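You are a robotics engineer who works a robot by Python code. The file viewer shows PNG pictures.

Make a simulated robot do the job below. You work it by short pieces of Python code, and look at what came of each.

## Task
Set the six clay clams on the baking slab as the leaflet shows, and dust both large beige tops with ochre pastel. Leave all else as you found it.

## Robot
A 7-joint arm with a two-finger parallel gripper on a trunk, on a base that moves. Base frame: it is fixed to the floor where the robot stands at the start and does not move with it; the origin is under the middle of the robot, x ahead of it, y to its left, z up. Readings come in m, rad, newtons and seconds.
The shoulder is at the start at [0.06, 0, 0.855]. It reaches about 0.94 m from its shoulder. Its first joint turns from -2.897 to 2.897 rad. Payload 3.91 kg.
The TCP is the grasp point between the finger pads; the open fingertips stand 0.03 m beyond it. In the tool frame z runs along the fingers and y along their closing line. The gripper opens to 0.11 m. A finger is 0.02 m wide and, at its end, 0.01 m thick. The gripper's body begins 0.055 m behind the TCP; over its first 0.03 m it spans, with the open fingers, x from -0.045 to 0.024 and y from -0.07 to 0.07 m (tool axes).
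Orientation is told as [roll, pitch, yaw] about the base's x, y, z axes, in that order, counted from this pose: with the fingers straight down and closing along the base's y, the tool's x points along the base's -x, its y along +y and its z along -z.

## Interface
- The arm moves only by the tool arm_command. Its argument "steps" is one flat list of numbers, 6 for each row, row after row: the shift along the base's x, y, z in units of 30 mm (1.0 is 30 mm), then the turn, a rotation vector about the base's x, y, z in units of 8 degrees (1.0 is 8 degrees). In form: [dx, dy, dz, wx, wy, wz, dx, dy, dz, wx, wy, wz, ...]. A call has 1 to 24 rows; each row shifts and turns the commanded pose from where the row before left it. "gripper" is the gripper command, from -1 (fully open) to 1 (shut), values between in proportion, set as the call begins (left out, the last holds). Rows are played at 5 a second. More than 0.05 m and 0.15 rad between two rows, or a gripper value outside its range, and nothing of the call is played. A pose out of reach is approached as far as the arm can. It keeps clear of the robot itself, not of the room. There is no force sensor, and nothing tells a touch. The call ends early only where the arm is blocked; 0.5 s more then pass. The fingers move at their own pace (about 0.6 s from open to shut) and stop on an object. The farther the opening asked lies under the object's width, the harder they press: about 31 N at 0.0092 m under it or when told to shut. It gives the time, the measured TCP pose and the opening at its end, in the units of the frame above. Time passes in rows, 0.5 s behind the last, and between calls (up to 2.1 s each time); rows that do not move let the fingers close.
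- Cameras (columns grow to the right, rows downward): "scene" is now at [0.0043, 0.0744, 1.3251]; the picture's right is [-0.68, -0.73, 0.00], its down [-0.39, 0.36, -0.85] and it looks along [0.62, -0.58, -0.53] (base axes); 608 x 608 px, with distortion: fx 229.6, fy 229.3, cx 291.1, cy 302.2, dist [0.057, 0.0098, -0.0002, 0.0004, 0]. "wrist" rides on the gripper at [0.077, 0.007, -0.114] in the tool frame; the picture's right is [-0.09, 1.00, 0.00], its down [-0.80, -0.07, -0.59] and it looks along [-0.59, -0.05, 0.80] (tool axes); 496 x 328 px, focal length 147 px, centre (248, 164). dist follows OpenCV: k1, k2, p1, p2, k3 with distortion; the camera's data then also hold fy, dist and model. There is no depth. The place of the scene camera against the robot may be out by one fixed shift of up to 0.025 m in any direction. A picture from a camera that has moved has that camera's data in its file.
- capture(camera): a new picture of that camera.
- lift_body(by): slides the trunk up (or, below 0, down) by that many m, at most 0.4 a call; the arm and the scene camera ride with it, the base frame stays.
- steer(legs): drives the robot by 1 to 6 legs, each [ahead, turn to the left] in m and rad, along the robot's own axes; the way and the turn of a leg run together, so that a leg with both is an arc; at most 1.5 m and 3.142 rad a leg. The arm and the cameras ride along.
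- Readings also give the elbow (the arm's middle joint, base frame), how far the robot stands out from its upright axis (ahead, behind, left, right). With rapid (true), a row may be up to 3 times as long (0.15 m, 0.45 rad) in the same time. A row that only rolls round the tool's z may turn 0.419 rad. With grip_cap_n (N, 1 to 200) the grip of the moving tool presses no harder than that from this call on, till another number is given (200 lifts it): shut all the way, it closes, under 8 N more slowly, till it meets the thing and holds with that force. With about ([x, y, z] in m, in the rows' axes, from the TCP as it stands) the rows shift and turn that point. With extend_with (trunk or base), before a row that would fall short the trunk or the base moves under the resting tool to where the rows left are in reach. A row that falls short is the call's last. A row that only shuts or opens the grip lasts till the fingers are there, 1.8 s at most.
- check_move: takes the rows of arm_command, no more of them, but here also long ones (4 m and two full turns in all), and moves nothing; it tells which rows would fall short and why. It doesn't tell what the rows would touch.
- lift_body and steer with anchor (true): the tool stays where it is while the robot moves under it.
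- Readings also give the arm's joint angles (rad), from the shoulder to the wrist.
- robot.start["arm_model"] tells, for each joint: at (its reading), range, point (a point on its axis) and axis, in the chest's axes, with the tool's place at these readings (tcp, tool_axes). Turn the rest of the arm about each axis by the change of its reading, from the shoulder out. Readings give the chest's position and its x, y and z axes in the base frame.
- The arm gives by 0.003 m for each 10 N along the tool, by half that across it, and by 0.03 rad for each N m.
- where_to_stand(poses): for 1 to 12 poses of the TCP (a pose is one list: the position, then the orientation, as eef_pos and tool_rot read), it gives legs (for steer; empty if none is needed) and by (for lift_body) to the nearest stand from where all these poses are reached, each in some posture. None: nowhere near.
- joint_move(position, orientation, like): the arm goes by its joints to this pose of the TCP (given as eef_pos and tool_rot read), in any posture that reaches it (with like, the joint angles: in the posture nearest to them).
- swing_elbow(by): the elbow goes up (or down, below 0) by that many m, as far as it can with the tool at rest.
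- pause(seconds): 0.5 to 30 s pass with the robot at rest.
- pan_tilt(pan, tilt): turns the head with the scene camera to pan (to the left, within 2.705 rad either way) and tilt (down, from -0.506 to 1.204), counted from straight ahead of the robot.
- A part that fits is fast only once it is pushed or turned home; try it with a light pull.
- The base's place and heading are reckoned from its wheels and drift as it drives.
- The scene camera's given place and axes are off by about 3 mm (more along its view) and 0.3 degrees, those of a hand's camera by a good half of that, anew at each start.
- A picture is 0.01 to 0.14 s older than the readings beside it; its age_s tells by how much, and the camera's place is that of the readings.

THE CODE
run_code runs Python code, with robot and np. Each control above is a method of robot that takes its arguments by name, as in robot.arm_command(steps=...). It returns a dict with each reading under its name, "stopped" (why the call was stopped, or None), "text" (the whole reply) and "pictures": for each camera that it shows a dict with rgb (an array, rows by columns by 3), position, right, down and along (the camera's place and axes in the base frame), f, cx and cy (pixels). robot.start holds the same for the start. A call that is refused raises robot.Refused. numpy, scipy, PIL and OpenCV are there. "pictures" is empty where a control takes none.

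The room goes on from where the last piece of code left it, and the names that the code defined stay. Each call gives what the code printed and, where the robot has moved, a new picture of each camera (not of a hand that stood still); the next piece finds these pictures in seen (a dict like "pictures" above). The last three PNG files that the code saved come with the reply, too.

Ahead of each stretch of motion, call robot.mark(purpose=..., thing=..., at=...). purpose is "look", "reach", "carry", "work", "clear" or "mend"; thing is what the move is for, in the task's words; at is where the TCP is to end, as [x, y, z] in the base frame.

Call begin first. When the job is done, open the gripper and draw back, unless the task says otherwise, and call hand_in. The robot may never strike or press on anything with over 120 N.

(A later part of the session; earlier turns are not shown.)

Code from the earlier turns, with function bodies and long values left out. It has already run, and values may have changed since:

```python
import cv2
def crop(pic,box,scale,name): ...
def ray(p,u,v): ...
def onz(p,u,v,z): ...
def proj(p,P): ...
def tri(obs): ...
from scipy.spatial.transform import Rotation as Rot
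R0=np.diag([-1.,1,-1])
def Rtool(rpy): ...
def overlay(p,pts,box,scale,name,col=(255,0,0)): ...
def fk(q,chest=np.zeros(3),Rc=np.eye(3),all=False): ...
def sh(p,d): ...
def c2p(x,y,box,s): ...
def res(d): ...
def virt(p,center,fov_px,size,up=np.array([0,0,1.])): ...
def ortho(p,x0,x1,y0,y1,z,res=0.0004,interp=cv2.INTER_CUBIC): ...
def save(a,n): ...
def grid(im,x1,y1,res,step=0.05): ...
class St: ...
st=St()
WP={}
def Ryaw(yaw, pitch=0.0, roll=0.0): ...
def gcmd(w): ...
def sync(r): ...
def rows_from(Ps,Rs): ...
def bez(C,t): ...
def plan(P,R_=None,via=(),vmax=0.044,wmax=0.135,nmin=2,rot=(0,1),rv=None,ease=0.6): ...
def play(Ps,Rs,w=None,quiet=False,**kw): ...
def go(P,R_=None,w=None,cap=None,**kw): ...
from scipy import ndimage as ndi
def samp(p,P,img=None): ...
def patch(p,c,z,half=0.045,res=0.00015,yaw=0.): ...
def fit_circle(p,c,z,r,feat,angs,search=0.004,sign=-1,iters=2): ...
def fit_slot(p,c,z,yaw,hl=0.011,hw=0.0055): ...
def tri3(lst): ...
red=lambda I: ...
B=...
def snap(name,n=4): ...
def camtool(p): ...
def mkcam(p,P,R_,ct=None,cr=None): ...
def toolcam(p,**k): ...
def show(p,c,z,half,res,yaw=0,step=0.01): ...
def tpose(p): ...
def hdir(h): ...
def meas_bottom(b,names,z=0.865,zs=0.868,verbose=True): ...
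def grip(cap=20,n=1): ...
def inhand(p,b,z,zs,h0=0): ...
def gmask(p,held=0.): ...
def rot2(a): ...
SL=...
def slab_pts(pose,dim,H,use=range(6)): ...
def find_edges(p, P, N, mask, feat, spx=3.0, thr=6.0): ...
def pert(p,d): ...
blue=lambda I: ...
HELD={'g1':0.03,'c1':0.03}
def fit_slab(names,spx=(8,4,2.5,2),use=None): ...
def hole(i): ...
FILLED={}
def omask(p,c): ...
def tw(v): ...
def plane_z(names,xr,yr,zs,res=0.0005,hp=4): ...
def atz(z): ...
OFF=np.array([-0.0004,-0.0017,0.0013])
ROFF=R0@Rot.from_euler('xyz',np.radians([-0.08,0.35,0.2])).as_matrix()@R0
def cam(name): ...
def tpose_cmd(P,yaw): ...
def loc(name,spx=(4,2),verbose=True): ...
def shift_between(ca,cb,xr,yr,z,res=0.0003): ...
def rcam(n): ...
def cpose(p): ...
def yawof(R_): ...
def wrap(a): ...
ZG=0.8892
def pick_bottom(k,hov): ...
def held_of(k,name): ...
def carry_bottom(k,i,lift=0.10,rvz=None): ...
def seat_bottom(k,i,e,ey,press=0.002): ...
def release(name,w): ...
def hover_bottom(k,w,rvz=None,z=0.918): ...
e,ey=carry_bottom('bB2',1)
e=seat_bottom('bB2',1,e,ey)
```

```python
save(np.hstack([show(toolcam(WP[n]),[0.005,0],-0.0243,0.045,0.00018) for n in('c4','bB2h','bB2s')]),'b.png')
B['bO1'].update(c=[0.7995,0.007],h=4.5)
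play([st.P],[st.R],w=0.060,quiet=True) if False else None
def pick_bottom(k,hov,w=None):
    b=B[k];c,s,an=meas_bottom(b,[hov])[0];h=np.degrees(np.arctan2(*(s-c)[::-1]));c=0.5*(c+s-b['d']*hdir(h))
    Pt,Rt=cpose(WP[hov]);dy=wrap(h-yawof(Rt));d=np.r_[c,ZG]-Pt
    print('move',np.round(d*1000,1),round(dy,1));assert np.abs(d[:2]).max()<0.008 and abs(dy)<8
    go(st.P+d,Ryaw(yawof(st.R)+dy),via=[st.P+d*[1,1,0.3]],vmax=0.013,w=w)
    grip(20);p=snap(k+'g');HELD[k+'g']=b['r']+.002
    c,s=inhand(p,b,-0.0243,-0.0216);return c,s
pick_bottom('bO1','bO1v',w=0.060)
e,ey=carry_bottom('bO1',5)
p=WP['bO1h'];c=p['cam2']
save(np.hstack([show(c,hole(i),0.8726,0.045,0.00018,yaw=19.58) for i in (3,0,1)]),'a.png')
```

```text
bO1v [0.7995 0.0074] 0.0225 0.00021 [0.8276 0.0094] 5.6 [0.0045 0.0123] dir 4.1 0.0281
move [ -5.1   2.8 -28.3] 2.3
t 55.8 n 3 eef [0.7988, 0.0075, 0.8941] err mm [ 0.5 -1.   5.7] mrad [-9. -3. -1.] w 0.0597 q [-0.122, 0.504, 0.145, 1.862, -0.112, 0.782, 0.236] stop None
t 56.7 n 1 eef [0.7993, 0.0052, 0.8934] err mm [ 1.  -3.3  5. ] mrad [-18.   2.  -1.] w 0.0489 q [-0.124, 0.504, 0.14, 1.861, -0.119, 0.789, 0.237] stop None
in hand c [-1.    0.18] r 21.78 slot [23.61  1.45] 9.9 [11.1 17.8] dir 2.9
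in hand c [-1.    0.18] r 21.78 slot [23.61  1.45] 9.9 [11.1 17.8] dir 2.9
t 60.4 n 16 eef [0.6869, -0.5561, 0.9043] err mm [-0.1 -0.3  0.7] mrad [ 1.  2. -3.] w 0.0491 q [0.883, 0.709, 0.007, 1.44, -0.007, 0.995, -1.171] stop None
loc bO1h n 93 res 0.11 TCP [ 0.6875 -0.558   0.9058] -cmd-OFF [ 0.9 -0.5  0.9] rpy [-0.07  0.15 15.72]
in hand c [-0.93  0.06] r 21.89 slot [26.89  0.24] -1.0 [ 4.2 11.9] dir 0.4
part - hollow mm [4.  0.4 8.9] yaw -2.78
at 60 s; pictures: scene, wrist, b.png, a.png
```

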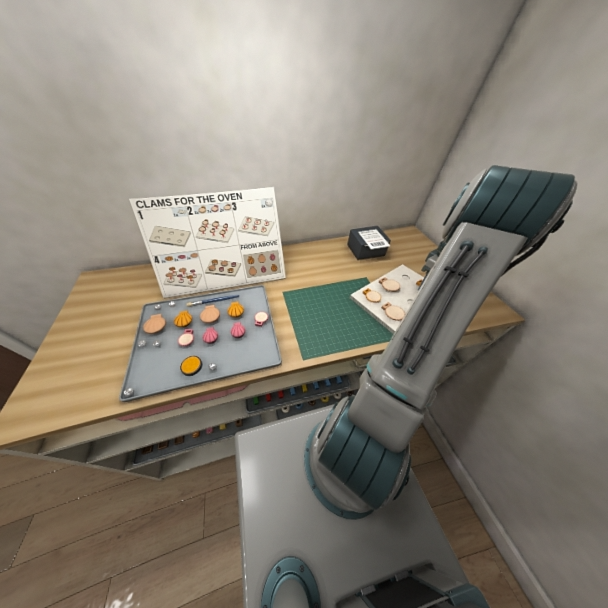

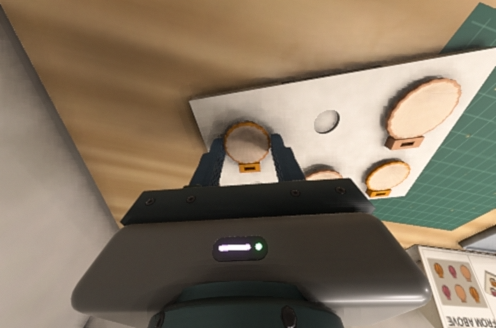

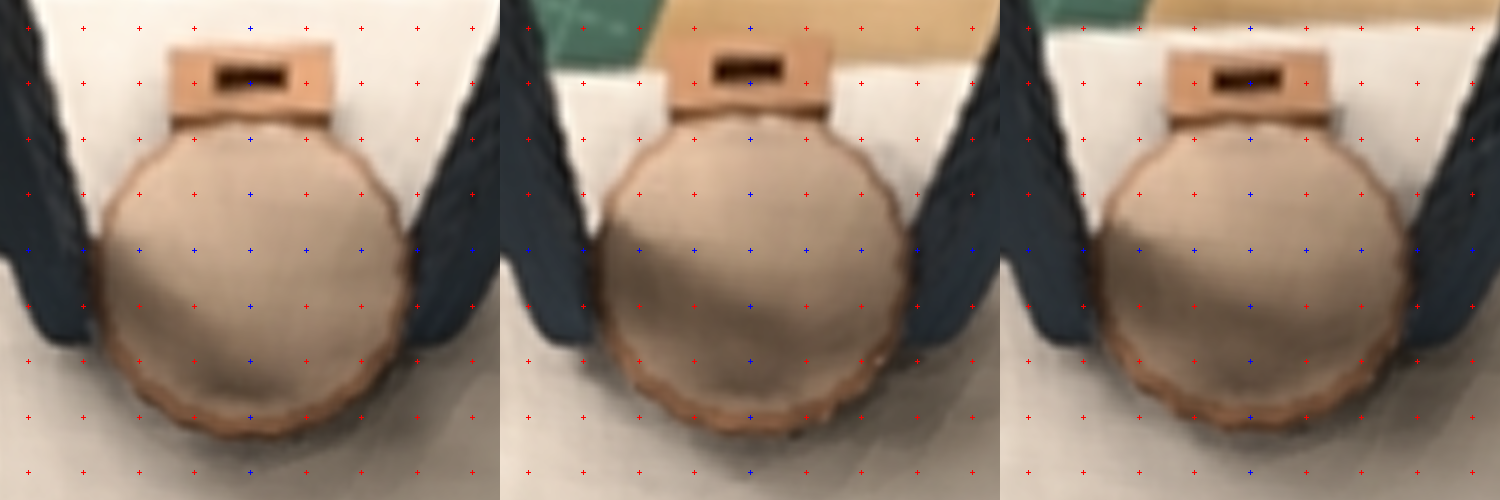

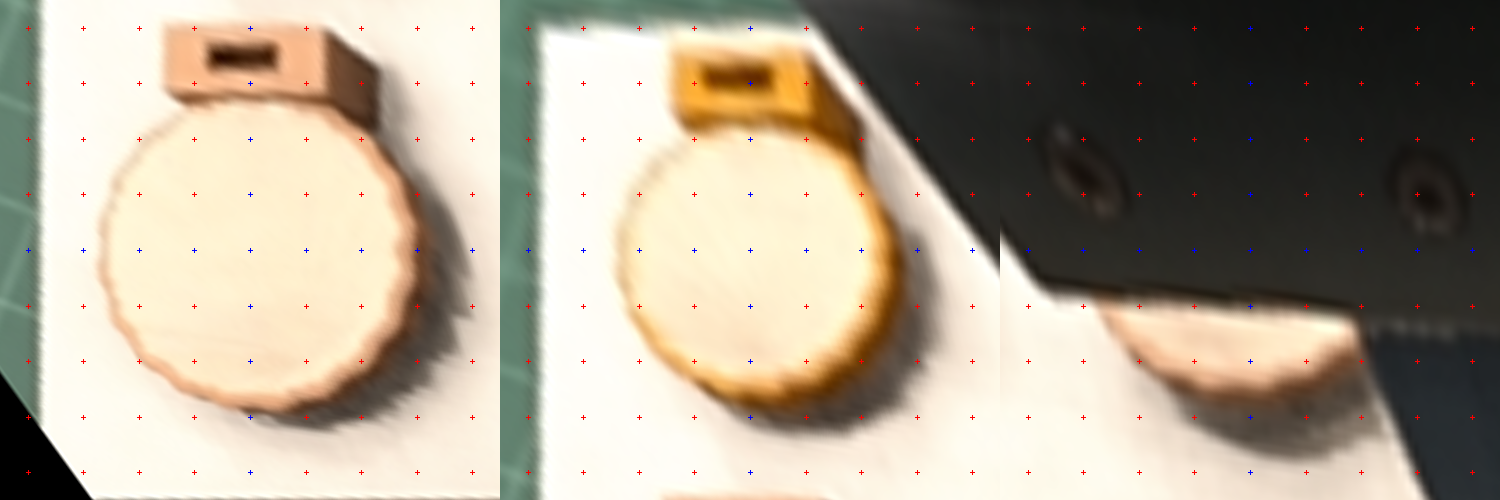

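```python
for dz in (0.003,0.004,0.005): inhand(WP['bO1h'],B['bO1'],-0.0243-dz,-0.0216-dz)
inhand(WP['bO2h'],B['bO1'],-0.0243,-0.0216)
# block widths as a scale check
def blockw(p,z,x):
    q=toolcam(p);ys=np.linspace(-.02,.02,401);P=np.stack([np.full((5,401),x)+np.linspace(-.001,.001,5)[:,None],np.tile(ys,(5,1)),np.full((5,401),z)],-1)
    F=samp(q,P)[...,2].mean(0);g=ndi.gaussian_filter1d(F,3,order=1);return ys[g[:150].argmin()],ys[250+g[250:].argmax()]
print(np.round(blockw(WP['bO2s'],-0.0216,0.033),4),np.round(blockw(WP['bO1h'],-0.0216,0.0305),4))
ims=[]
for z in (0.857,0.862):
    ims.append(np.hstack([show(cam(n),[0.575,-0.01],z,0.025,0.00014) for n in ('w0','w1','w2','b2h')]))
save(np.vstack(ims),'a.png')
save(np.hstack([show(toolcam(WP[n]),[0.005,0],-0.0243,0.045,0.00018) for n in('bO2h','bO1g','bO1h')]),'b.png')
save(np.hstack([show(cam(n),[0.78,0.03],0.862,0.07,0.00028) for n in('w1','bO1v','bO1g')]),'c.png')
```

```text
in hand c [ 0.75 -0.12] r 22.38 slot [29.23  0.06] -1.0 [ 4.2 12.1] dir 0.4
in hand c [ 1.31 -0.18] r 22.54 slot [30.02  0.  ] -1.0 [ 4.3 12.2] dir 0.4
in hand c [ 1.87 -0.24] r 22.71 slot [30.8  -0.06] -1.0 [ 4.3 12.3] dir 0.4
in hand c [ 0.77 -0.11] r 22.61 slot [29.45  0.19] 1.2 [ 4.3 12. ] dir 0.6
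[-0.0125  0.0126] [-0.0119  0.0126]
at 60 s; pictures: a.png, b.png, c.png
```

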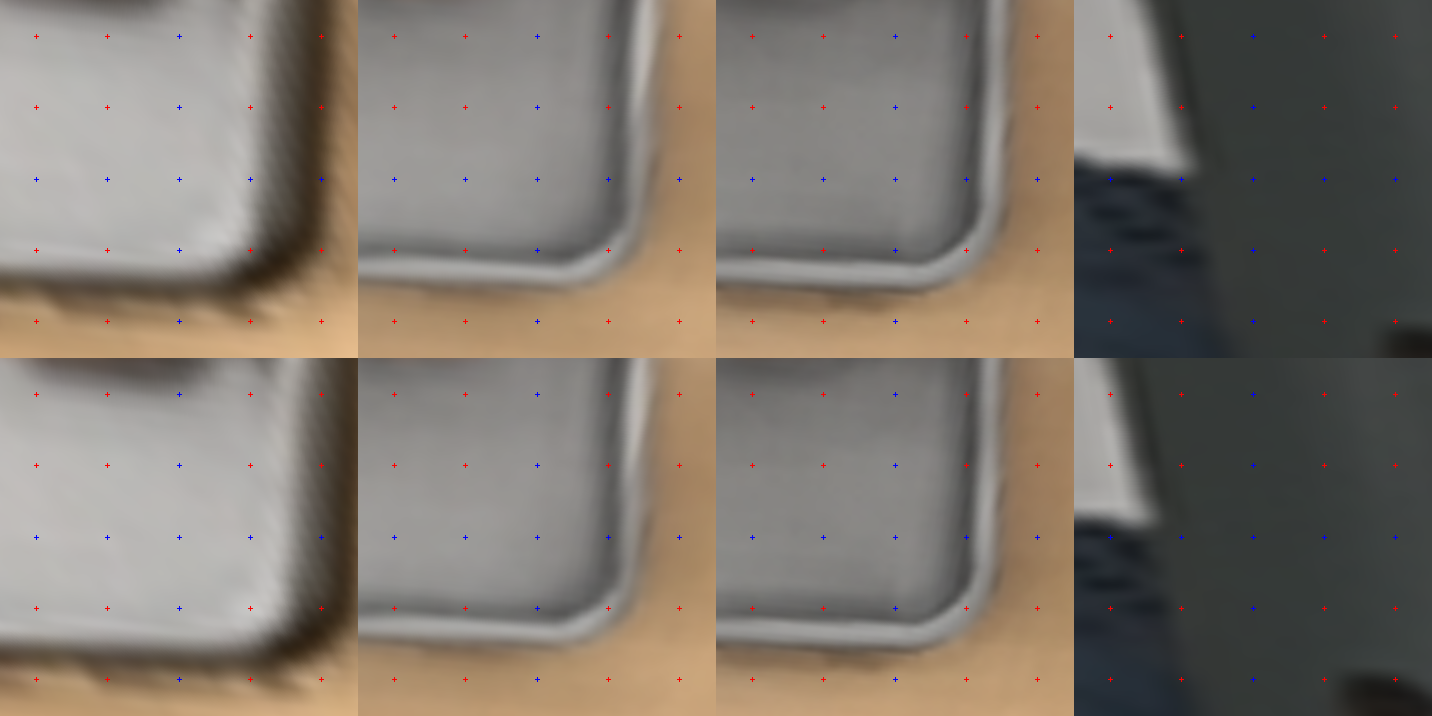

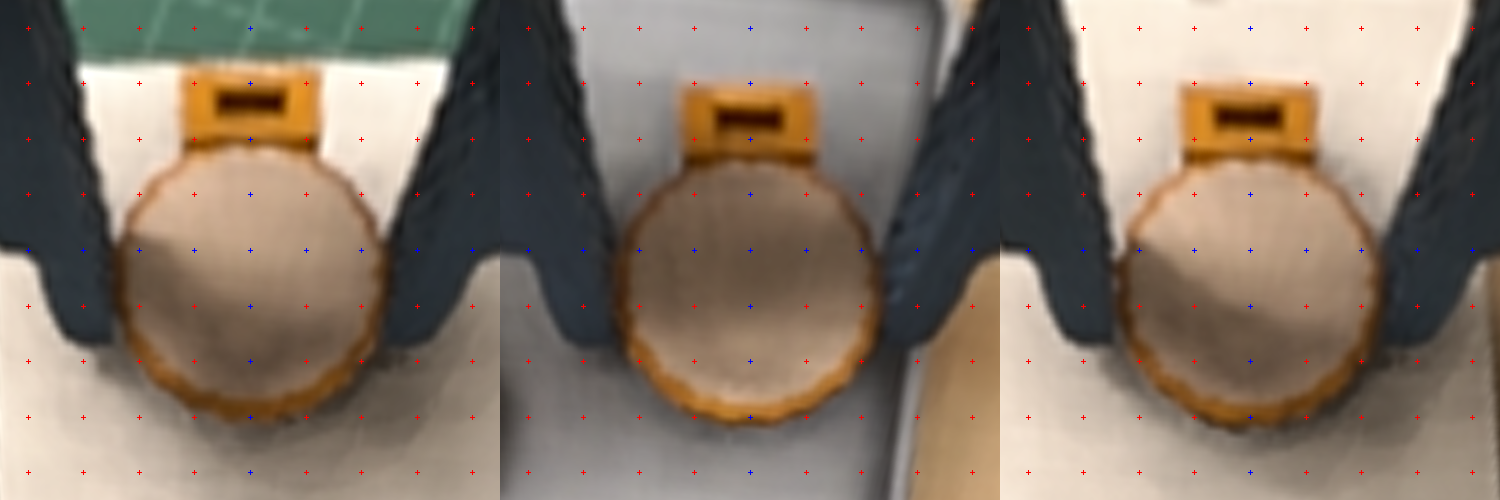

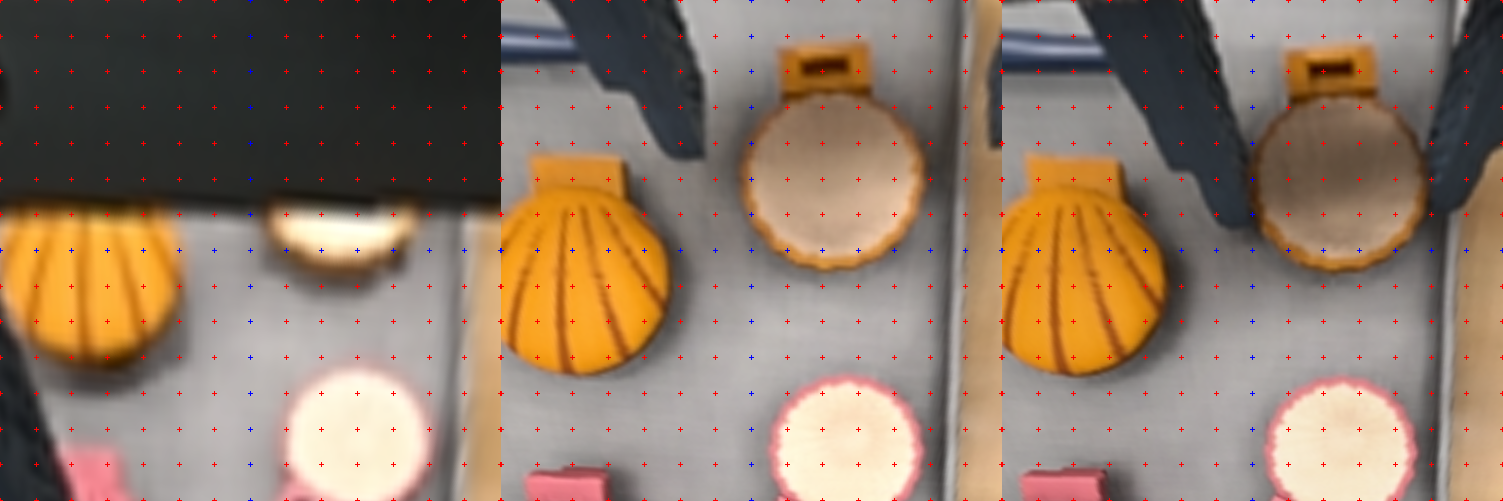

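```python
Pt,Rt=WP['bO1h']['Pt'],WP['bO1h']['Rt'];hd=np.array([0.0011,-0.0003,-0.0283])
e=Pt+Rt@tw(hd)-np.r_[hole(5),0.8726];ey=yawof(Rt)+0.5-np.degrees(SL['pose'][2]);print(e,ey)
Rg=Ryaw(yawof(st.R)-ey);P0=st.P-e*[1,1,0]
play([0.5*(st.P+P0)+[0,0,0.0015],P0+[0,0,0.001]],[Rg]*2)
p=snap('bO1h2');HELD['bO1h2']=0.027;Pt,Rt=loc('bO1h2');inhand(p,B['bO1'],-0.0283,-0.0256)
e=Pt+Rt@tw(hd)-np.r_[hole(5),0.8726];print(e)
P0=st.P-e*[1,1,0]
play([P0+[0,0,-0.5*e[2]],P0+[0,0,-e[2]-0.0008]],[Rg]*2)
p=snap('bO1s');HELD['bO1s']=0.027;Pt,Rt=loc('bO1s');inhand(p,B['bO1'],-0.0283,-0.0256)
e=Pt+Rt@tw(hd)-np.r_[hole(5),0.8726];print(e)
# the pink bottom next to the tray's edge
meas_bottom(B['bP1'],['bO1v','w1'])
save(show(cam('bO1v'),[0.715,0.005],0.865,0.05,0.00012),'a.png')
```

```text
[0.00711386 0.00126304 0.00486825] -3.36002681640921
t 61.2 n 2 eef [0.6798, -0.5574, 0.9044] err mm [-0.1 -0.3 -0.2] mrad [ 1.  3. -3.] w 0.0491 q [0.902, 0.698, 0.021, 1.457, -0.017, 0.988, -1.234] stop None
loc bO1h2 n 93 res 0.11 TCP [ 0.6803 -0.5593  0.9063] -cmd-OFF [ 0.8 -0.6  0.4] rpy [-0.09  0.17 19.06]
in hand c [ 1.29 -0.17] r 22.52 slot [30.03 -0.  ] -1.2 [ 4.3 12.2] dir 0.3
[-1.35904360e-04 -6.20954095e-05  5.44191004e-03]
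t 61.9 n 2 eef [0.6804, -0.5576, 0.9004] err mm [ 0.4 -0.6  2. ] mrad [-1.  2. -3.] w 0.0491 q [0.902, 0.705, 0.019, 1.461, -0.019, 0.976, -1.232] stop None
loc bO1s n 91 res 0.1 TCP [ 0.6804 -0.5596  0.9008] -cmd-OFF [ 0.8 -0.9  1.1] rpy [-0.14  0.2  19.01]
in hand c [ 1.32 -0.19] r 22.54 slot [ 3.002e+01 -2.000e-02] -1.0 [ 4.3 12.3] dir 0.3
[ 2.04384791e-05 -3.70521511e-04 -9.79760977e-05]
bO1v [0.7238 0.0036] 0.0186 0.00016 [0.7015 0.0152] 153.1 [0.0047 0.0127] dir 152.5 0.0251
w1 [7.241e-01 4.000e-04] 0.0194 0.00027 [0.7021 0.0121] 152.2 [0.0043 0.0117] dir 152.0 0.0249
   rim (array([0.72370539, 0.00205046, 0.86563968]), [array([-1.8, -0. ]), array([ 0.8, -0. ])]) slot (array([0.70154553, 0.0136727 , 0.86910537]), [array([-2. , -0.1]), array([0.8, 0. ])])
at 62 s; pictures: scene, wrist, a.png
```

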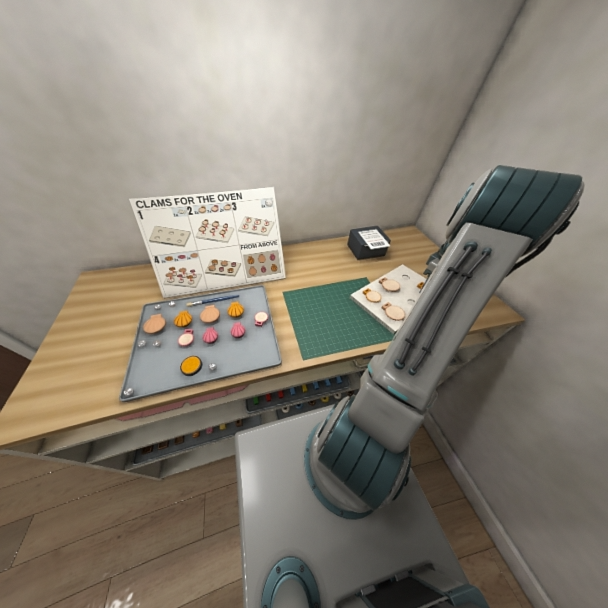

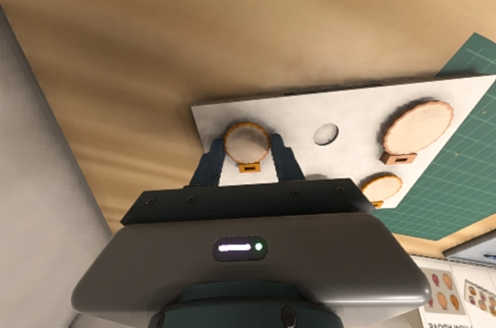

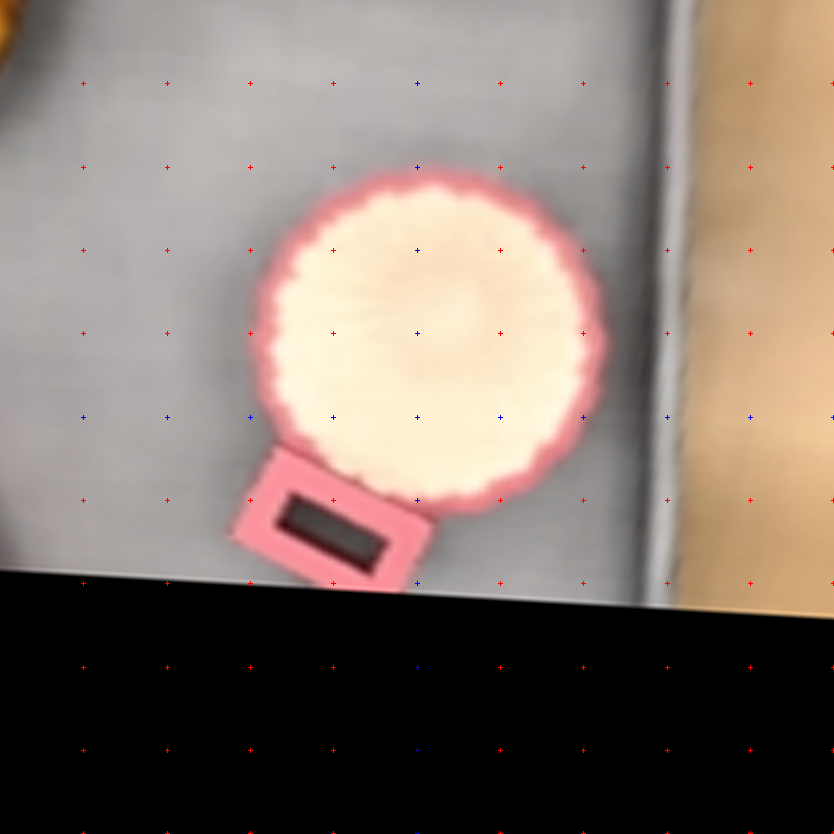

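```python
def release(name,w,up=0.025,pre=0.0008):
    robot.mark(purpose="clear", thing=name, at=[float(x) for x in st.P+[0,0,up]])
    P=st.P.copy();play([P+[0,0,pre],P+[0,0,pre],P+[0,0,pre+0.002],P+[0,0,0.45*up],P+[0,0,up]],[st.R]*5,w=w,quiet=True)
def travel(P,yaw,w=None,h0=0.05,h1=0.05,rv=None,R_=None,rot=(0.03,0.95),mid=0.05):
    Pg,Rg=tpose_cmd(P,yaw);Rg=Rg if R_ is None else R_
    return go(Pg,Rg,via=[st.P+[0,0,h0],0.5*(st.P+Pg)+[0,0,mid],Pg+[0,0,h1]],rot=rot,w=w,rv=rv)
release('ochre bottom shell',0.061,pre=0.0);FILLED[5]=(0.025,0.877)
snap('r5')
B['bP1'].update(c=[0.7238,0.003],h=152.4)
g=np.array(B['bP1']['c'])+0.030*hdir(152.4)
robot.mark(purpose="reach", thing="pink bottom shell", at=[float(g[0]),float(g[1]),ZG])
travel([*g,0.916],152.4,w=0.032)
p=snap('bP1v');meas_bottom(B['bP1'],['bP1v'])
save(show(cam(p),g,0.8675,0.06,0.00014,yaw=152.4),'a.png')
```

```text
t 68.1 n 20 eef [0.6985, 0.0187, 0.9159] err mm [0.9 0.1 1.2] mrad [-1. -2. -3.] w 0.0317 q [0.278, 0.326, 0.677, 2.169, -0.311, 0.735, -2.068] stop None
bP1v [0.7216 0.0033] 0.0187 0.00017 [0.6996 0.0146] 153.5 [0.0043 0.0123] dir 152.9 0.0247
at 68 s; pictures: scene, wrist, a.png
```

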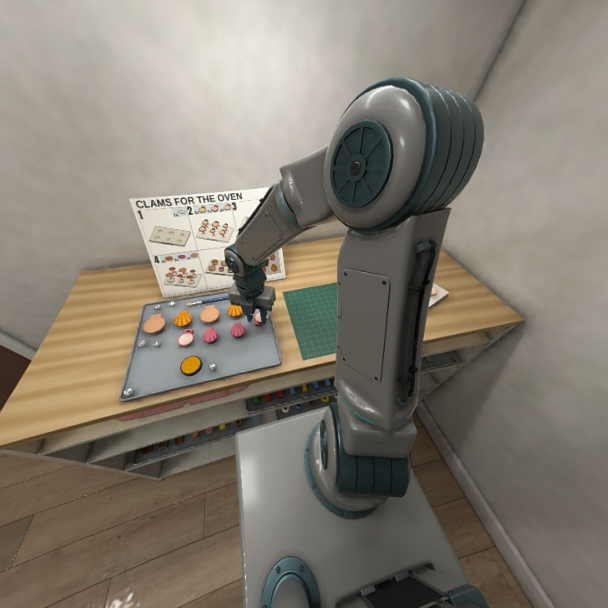

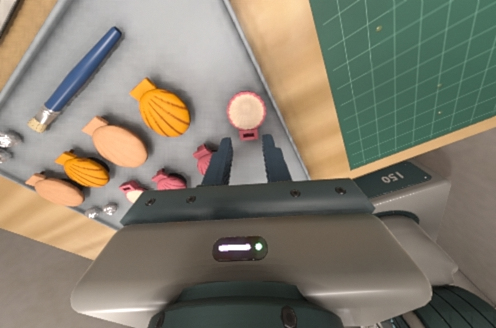

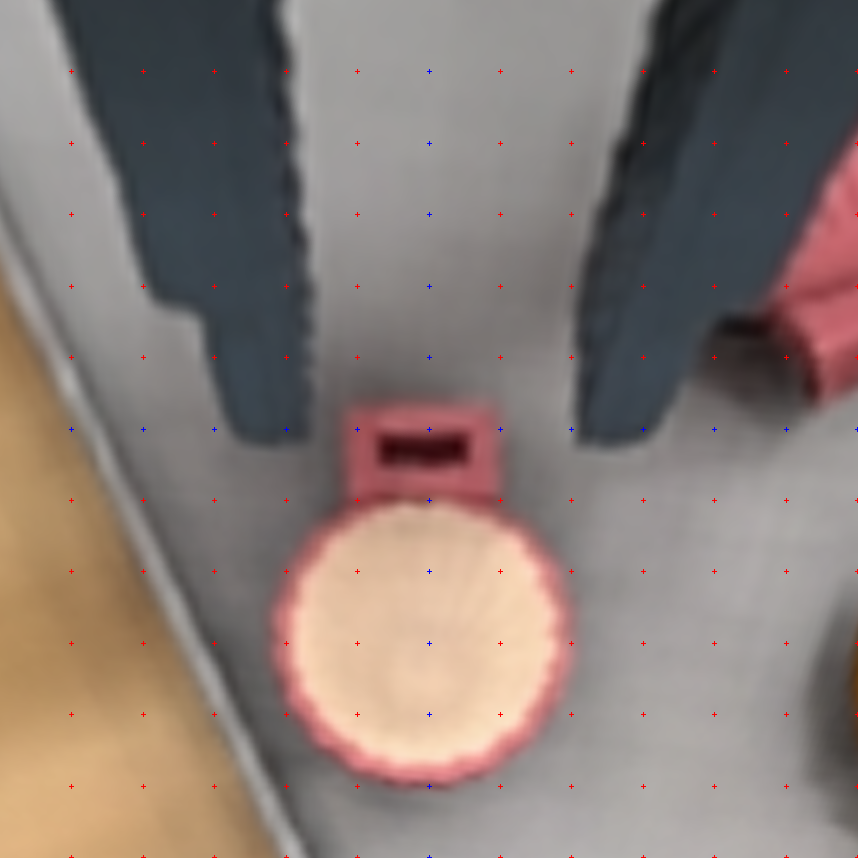

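```python
Pt,Rt=cpose(WP['bP1v']);g=np.array([0.7216,0.0033])+0.0305*hdir(152.9);d=np.r_[g,ZG]-Pt;print(d)
go(st.P+d,Ryaw(yawof(st.R)+wrap(152.9-yawof(Rt))),via=[st.P+d*[1,1,0.3]],vmax=0.013)
grip(20);p=snap('bP1g')
def inhand(p,b,z,zs,h0=0,c0=(0,0)):
    q=toolcam(p)
    c,r_,e=fit_circle(q,c0,z,b['r']-0.002,lambda I:I[...,2]+I[...,1],h0+np.linspace(0,355,72),search=0.003)
    s,an,dim=fit_slot(q,c+b['d']*hdir(h0),zs,h0,hl=0.009,hw=0.0048)
    print('in hand c',np.round(c*1000,2),'r',round(r_*1000,2),'slot',np.round(s*1000,2),round(an,1),np.round(dim*1000,1),'dir',np.degrees(np.arctan2(*(s-c)[::-1])).round(1))
    return c,s
c,s=inhand(p,B['bP1'],-0.0243,-0.0216,c0=(-0.03,0))
assert abs(st.r['eef_pos'][2]-st.P[2])<0.0035
hd=np.array([0.5*(c[0]-0.0005+s[0]-0.025),-0.0003,-0.0243]);Rg=Ryaw(19.4);tgt=np.r_[hole(4),0.8726]-Rg@tw(hd)-OFF
robot.mark(purpose="carry", thing="pink bottom shell to the baking slab", at=[float(x) for x in tgt])
go(tgt+[0,0,0.008],Rg,via=[st.P+[0,0,0.1],0.5*(st.P+tgt)+[0,0,0.06],tgt+[0,0,0.1]],rot=(0.08,0.95))
p=snap('bP1h');HELD['bP1h']=0.055;Pt,Rt=loc('bP1h');c,s=inhand(p,B['bP1'],-0.0243,-0.0216,c0=(-0.03,0))
print(Pt+Rt@tw([*c,-0.0243])-np.r_[hole(4),0.8726])
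save(np.hstack([show(toolcam(WP[n]),[-0.02,0],-0.0243,0.045,0.00013) for n in('bP1g','bP1h')]),'a.png')
save(virt(cam('bP1g'),[0.77,0.13,0.868],1500,(1500,1000)),'b.png')
```

```text
[-0.00433151  0.00021216 -0.02708816]
t 69.1 n 3 eef [0.6931, 0.0196, 0.8887] err mm [-0.2  0.8  1.1] mrad [-2. -2.  1.] w 0.0317 q [0.244, 0.374, 0.646, 2.206, -0.37, 0.661, -2.028] stop None
t 70.0 n 1 eef [0.6933, 0.0198, 0.8884] err mm [0.  1.  0.8] mrad [-3. -3.  1.] w 0.0203 q [0.243, 0.374, 0.646, 2.206, -0.372, 0.661, -2.026] stop None
in hand c [-30.97  -0.15] r 18.74 slot [-5.7   0.53] -6.9 [ 5.2 13.9] dir 1.5
t 74.8 n 22 eef [0.6831, -0.4671, 0.9049] err mm [ 0.6 -0.7  1.3] mrad [-2.  2.  0.] w 0.0203 q [0.822, 0.546, 0.059, 1.738, -0.044, 0.859, -1.105] stop None
loc bP1h n 96 res 0.1 TCP [ 0.6833 -0.468   0.9055] -cmd-OFF [1.3 0.1 0.6] rpy [-0.16  0.23 19.4 ]
in hand c [-31.06  -0.2 ] r 18.72 slot [-4.16  0.19] 0.4 [ 5.9 17.4] dir 0.8
[0.00119954 0.00014734 0.00870509]
at 75 s; pictures: scene, wrist, a.png, b.png
```

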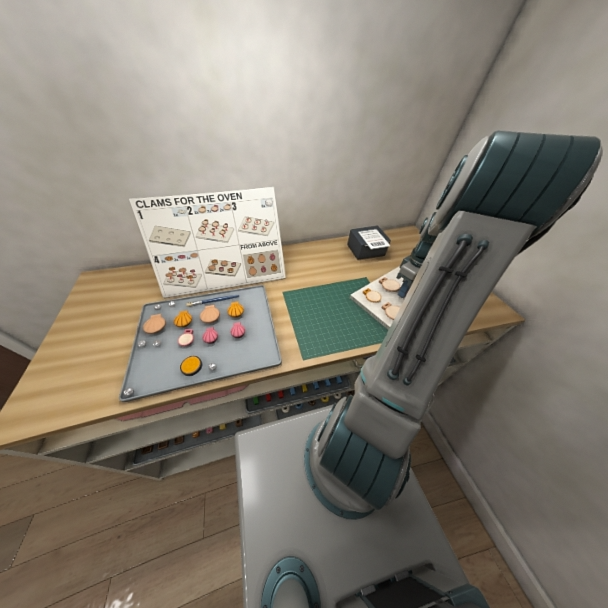

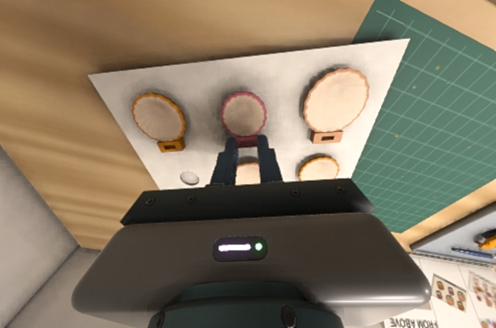

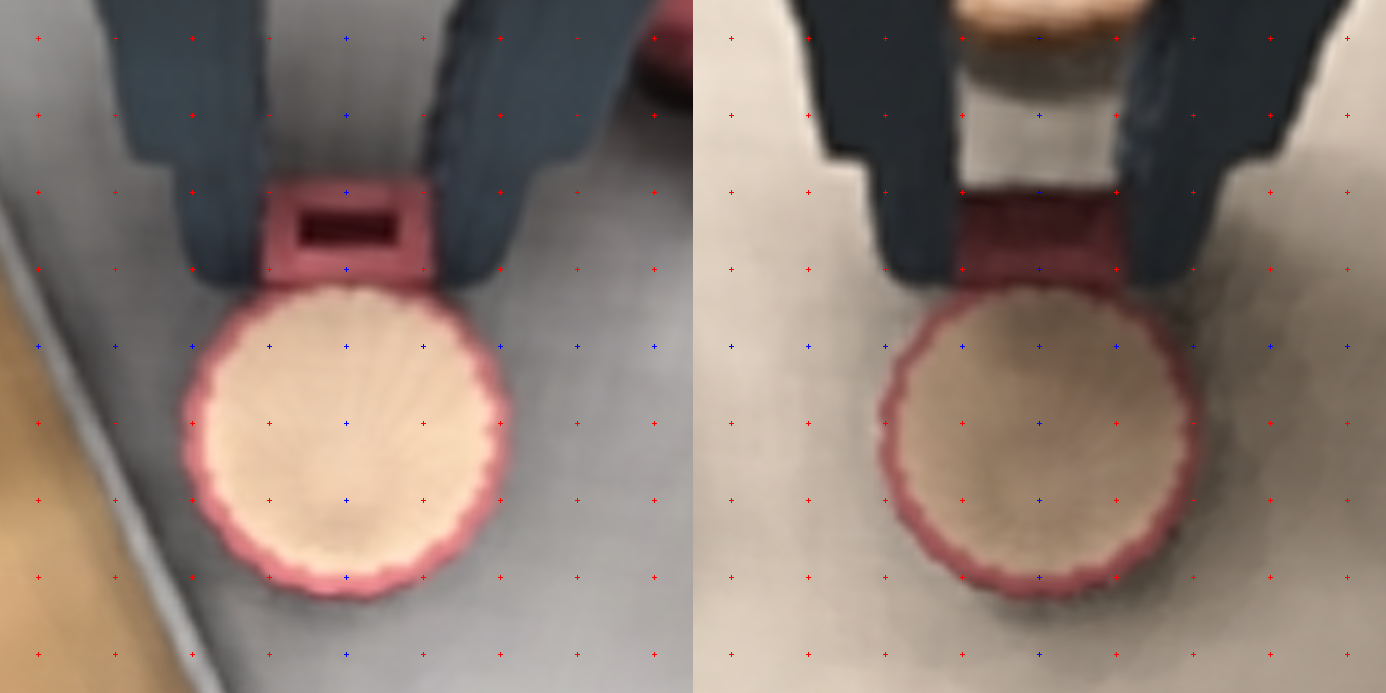

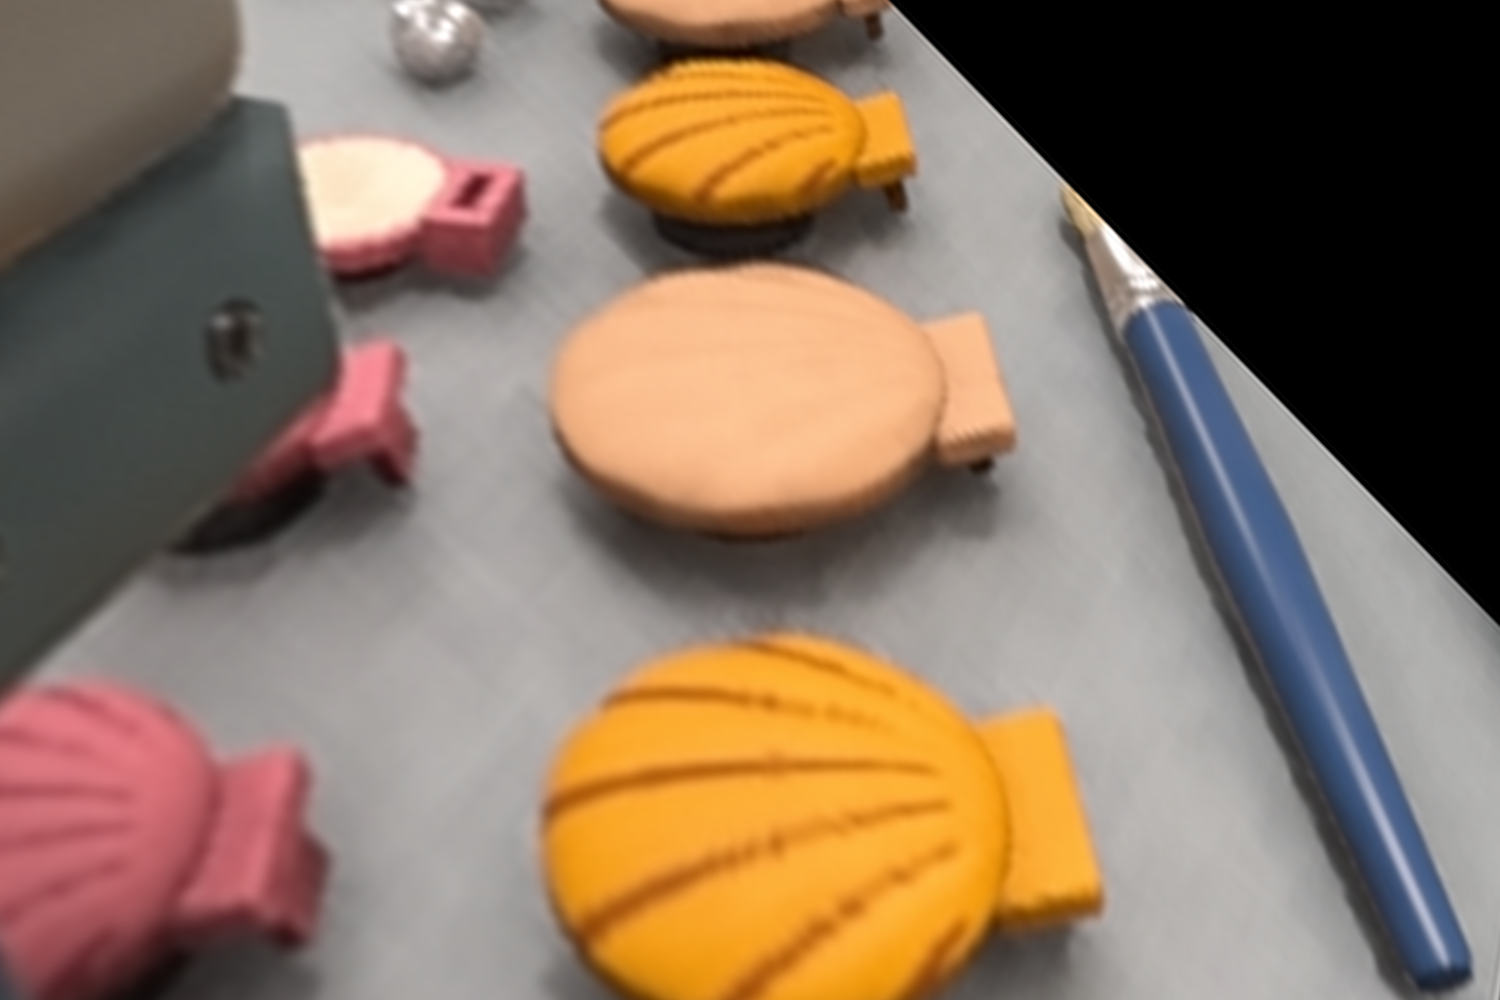

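```python
P0=st.P-np.array([0.0011,0.0001,0])
play([P0+[0,0,-0.002],P0+[0,0,-0.0055],P0+[0,0,-0.0092]],[st.R]*3)
p=snap('bP1s');HELD['bP1s']=0.055;Pt,Rt=loc('bP1s');c,s=inhand(p,B['bP1'],-0.0243,-0.0216,c0=(-0.03,0))
e=Pt+Rt@tw([*c,-0.0243])-np.r_[hole(4),0.8726];print(e)
assert abs(e[2])<0.001 and abs(c[0]+0.031)<0.0008
release('pink bottom shell',0.032,pre=0.0);FILLED[4]=(0.021,0.877)
snap('r4')
B['bP2'].update(c=[0.7045,0.2235],h=-18)
robot.mark(purpose="reach", thing="pink bottom shell", at=[0.7045,0.2235,ZG])
travel([0.7045,0.2235,0.918],-18,w=0.053)
p=snap('bP2v');meas_bottom(B['bP2'],['bP2v'])
save(show(cam(p),B['bP2']['c'],0.865,0.07,0.00016,yaw=-18),'a.png')
```

```text
t 75.7 n 3 eef [0.6818, -0.4664, 0.8962] err mm [0.4 0.1 1.8] mrad [-2.  2.  2.] w 0.0203 q [0.826, 0.559, 0.059, 1.745, -0.044, 0.84, -1.108] stop None
loc bP1s n 91 res 0.1 TCP [ 0.682  -0.4688  0.8967] -cmd-OFF [ 1.  -0.6  1. ] rpy [-0.07  0.21 19.47]
in hand c [-31.07  -0.2 ] r 18.71 slot [-4.15  1.06] -2.6 [ 6.1 17.6] dir 2.7
[-0.00017362 -0.000723   -0.00013464]
t 81.4 n 18 eef [0.7049, 0.2235, 0.9176] err mm [ 0.  -1.7  0.9] mrad [-2.  2.  1.] w 0.0529 q [-0.429, 0.506, 0.37, 1.808, -0.229, 0.871, 1.201] stop None
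bP2v [0.7061 0.2233] 0.0187 0.00016 [0.7296 0.2168] -14.1 [0.0039 0.0117] dir -15.6 0.0244
at 81 s; pictures: scene, wrist, a.png
```

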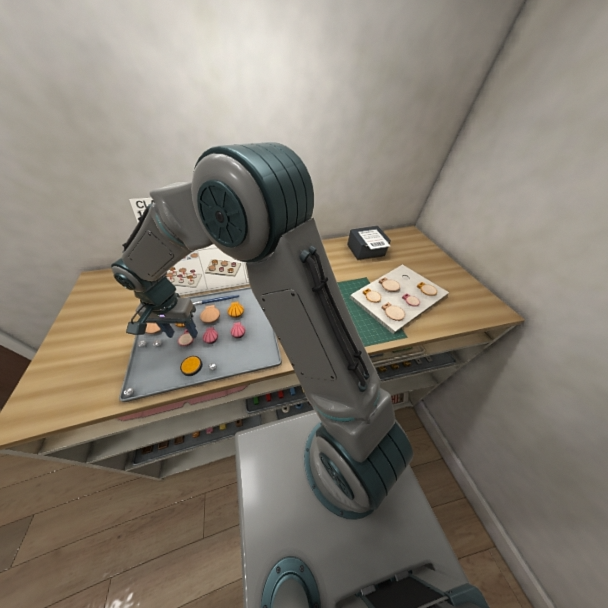

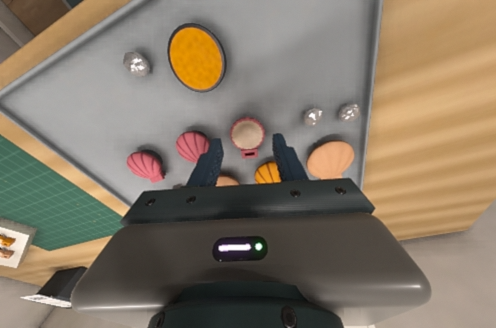

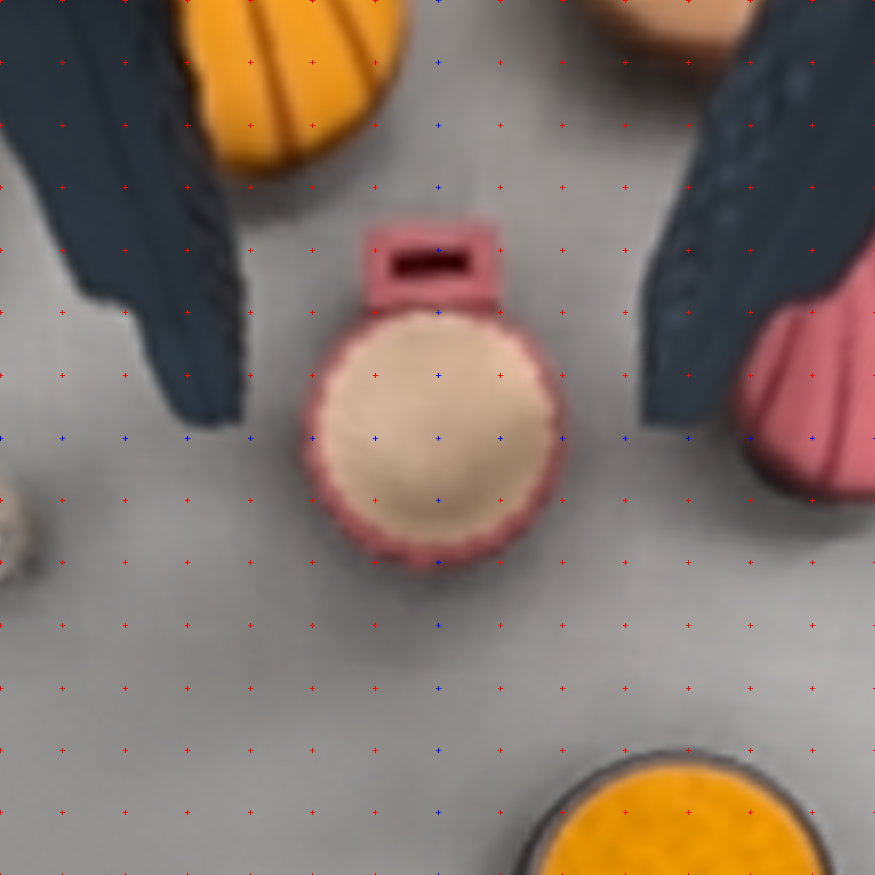

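```python
B['bP2'].update(c=[0.7061,0.2233],h=-15.6)
def held_of(k,name):
    b=B[k];c,s=inhand(WP[name],b,-0.0243,-0.0216)
    if abs(s[0]-b['d']-(c[0]-0.0007))>0.0012: print('slot fit poor');return np.array([c[0]-0.0007,-0.0003,-0.0243]),0.
    h=np.degrees(np.arctan2(s[1]+0.0003,b['d']));return np.array([s[0]-b['d'],-0.0003,-0.0243]),h
pick_bottom('bP2','bP2v')
assert abs(st.r['eef_pos'][2]-st.P[2])<0.0035
e,ey=carry_bottom('bP2',2)
c=WP['bP2h']['cam2']
save(np.vstack([np.hstack([show(c,hole(i),0.8726,0.045,0.00018,yaw=19.58) for i in ii]) for ii in((0,1,2),(3,4,5))]),'a.png')
```

```text
bP2v [0.7061 0.2234] 0.0186 0.00015 [0.7296 0.2168] -14.1 [0.0039 0.0117] dir -15.6 0.0244
move [  0.7  -0.5 -29.1] 2.5
t 82.4 n 3 eef [0.7041, 0.2252, 0.8897] err mm [-1.5  0.5  2.1] mrad [-1.  3. -1.] w 0.0529 q [-0.44, 0.553, 0.36, 1.827, -0.257, 0.808, 1.182] stop None
t 83.4 n 1 eef [0.7049, 0.2249, 0.8901] err mm [-0.7  0.2  2.5] mrad [-1.  3. -1.] w 0.0413 q [-0.44, 0.553, 0.36, 1.827, -0.257, 0.81, 1.182] stop None
in hand c [ 1.27 -0.07] r 18.71 slot [25.92 -0.87] -4.1 [ 4.4 11.8] dir -1.8
in hand c [ 1.27 -0.07] r 18.71 slot [25.92 -0.87] -4.1 [ 4.4 11.8] dir -1.8
t 88.0 n 20 eef [0.7616, -0.5296, 0.905] err mm [ 0.4 -0.4  1.4] mrad [ 2.  3. -0.] w 0.0413 q [0.852, 0.789, 0.157, 1.293, -0.129, 1.07, -1.063] stop None
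loc bP2h n 38 res 0.1 TCP [ 0.762  -0.5321  0.9057] -cmd-OFF [ 1.2 -1.2  0.8] rpy [-1.000e-02  2.400e-01  2.081e+01]
in hand c [ 1.18 -0.22] r 18.65 slot [25.9  -0.84] -5.2 [ 4.4 12.1] dir -1.4
part - hollow mm [ 1.1 -1.3  8.8] yaw -0.01
at 88 s; pictures: scene, wrist, a.png
```

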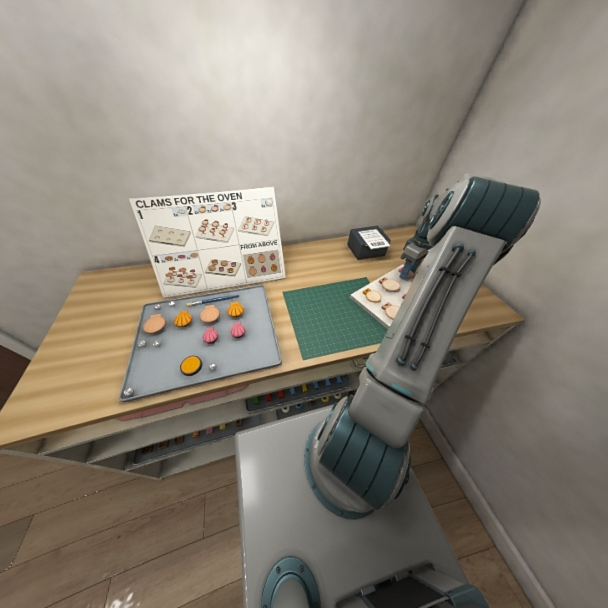

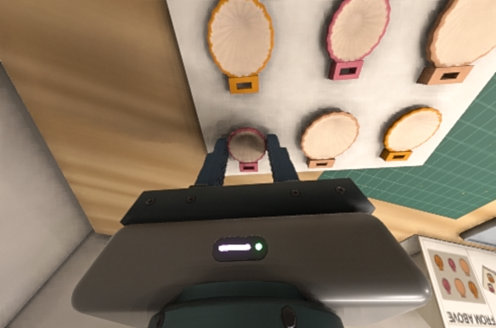

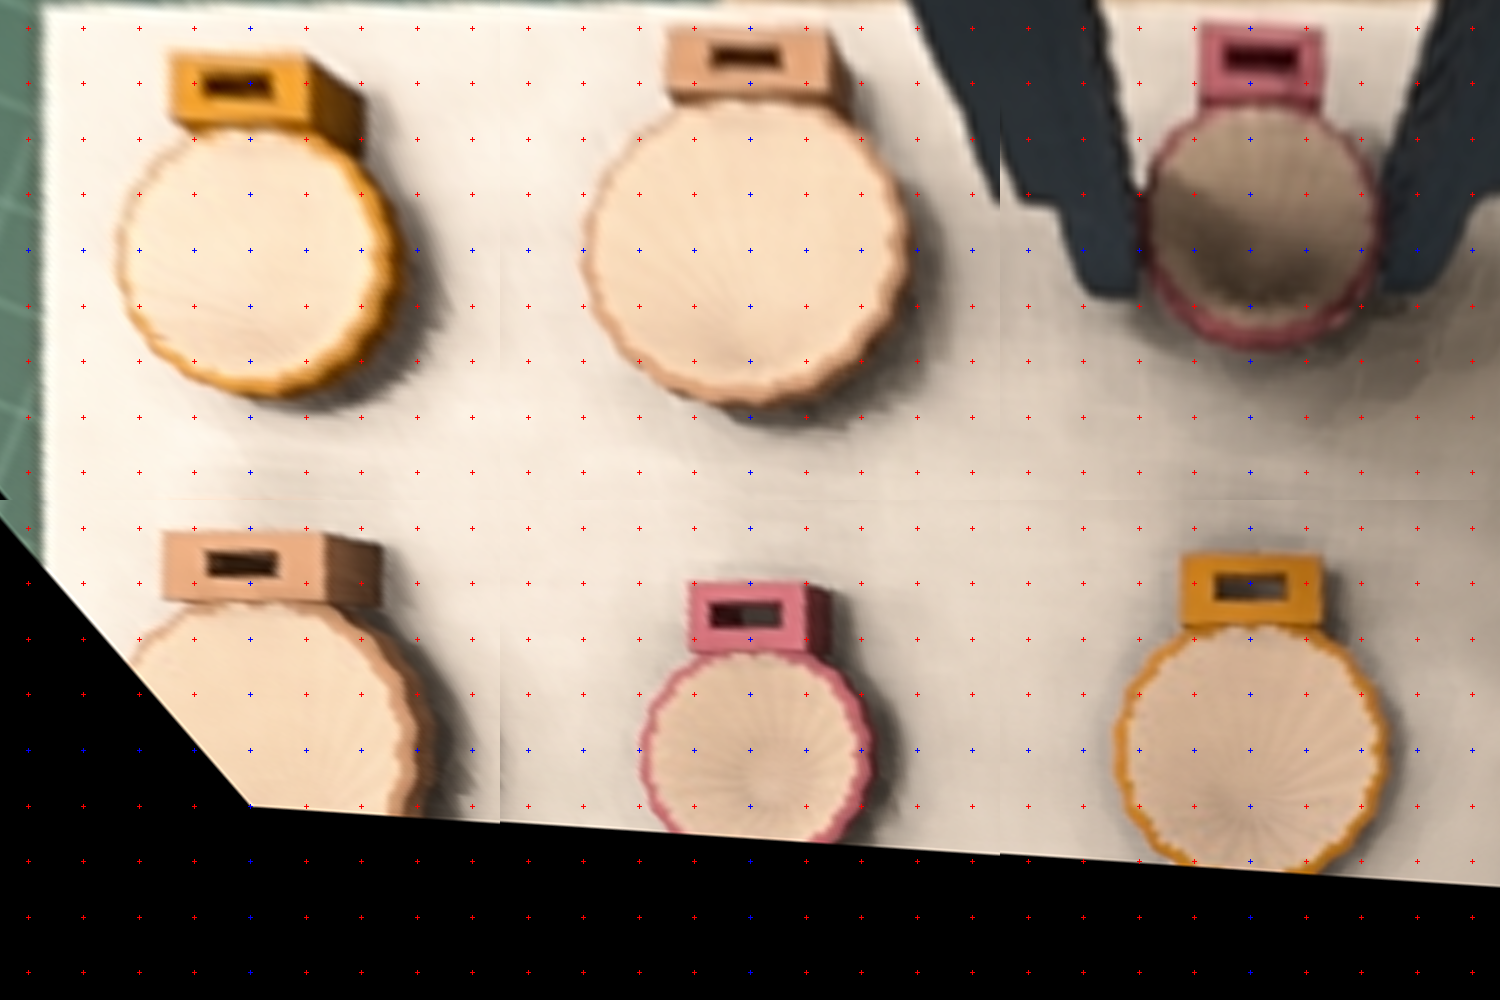

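```python
e=seat_bottom('bP2',2,e,-0.015*100,press=0.001)
assert abs(e[2])<0.001
release('pink bottom shell',0.053,pre=0.0);FILLED[2]=(0.021,0.877)
snap('r2');loc('r2')
# foil balls
PE=dict(p6=[0.602,0.155],p5=[0.597,0.352],p4=[0.722,0.305],p3=[0.735,0.343],p2=[0.873,0.277],p1=[0.872,0.320])
def ballview(p,P,half=0.025,n=250):
    o=p['position'];dist=np.linalg.norm(np.array(P)-o);im=virt(p,P,dist*n/(2*half),(n,n),up=-p['down']).copy()
    cv2.circle(im,(n//2,n//2),int(0.009/half*n/2),(255,0,0),1);return im
views=['w1','b2h','bB2v','bB2g','bP2v','bO1v']
rows=[]
for k,c in PE.items(): rows.append(np.hstack([ballview(cam(n),[*c,0.8595],n=200) for n in views]))
save(np.vstack(rows),'a.png')
```

```text
t 89.0 n 3 eef [0.7614, -0.5279, 0.8946] err mm [ 1.3 -0.   0.8] mrad [-1. -1. -3.] w 0.0413 q [0.855, 0.792, 0.162, 1.314, -0.133, 1.044, -1.082] stop None
loc bP2s n 31 res 0.1 TCP [ 0.761  -0.531   0.8976] -cmd-OFF [ 1.4 -1.4  2.5] rpy [-0.1   0.14 22.24]
in hand c [ 1.26 -0.26] r 18.62 slot [25.8  -0.79] -4.0 [ 4.3 11.9] dir -1.3
seated: part - hollow mm [ 0.1 -0.2  0.7] yaw 1.53
loc r2 n 58 res 0.09 TCP [ 0.7598 -0.531   0.9208] -cmd-OFF [ 0.2 -1.4  0.6] rpy [-0.05  0.12 22.18]
at 91 s; pictures: scene, wrist, a.png
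```

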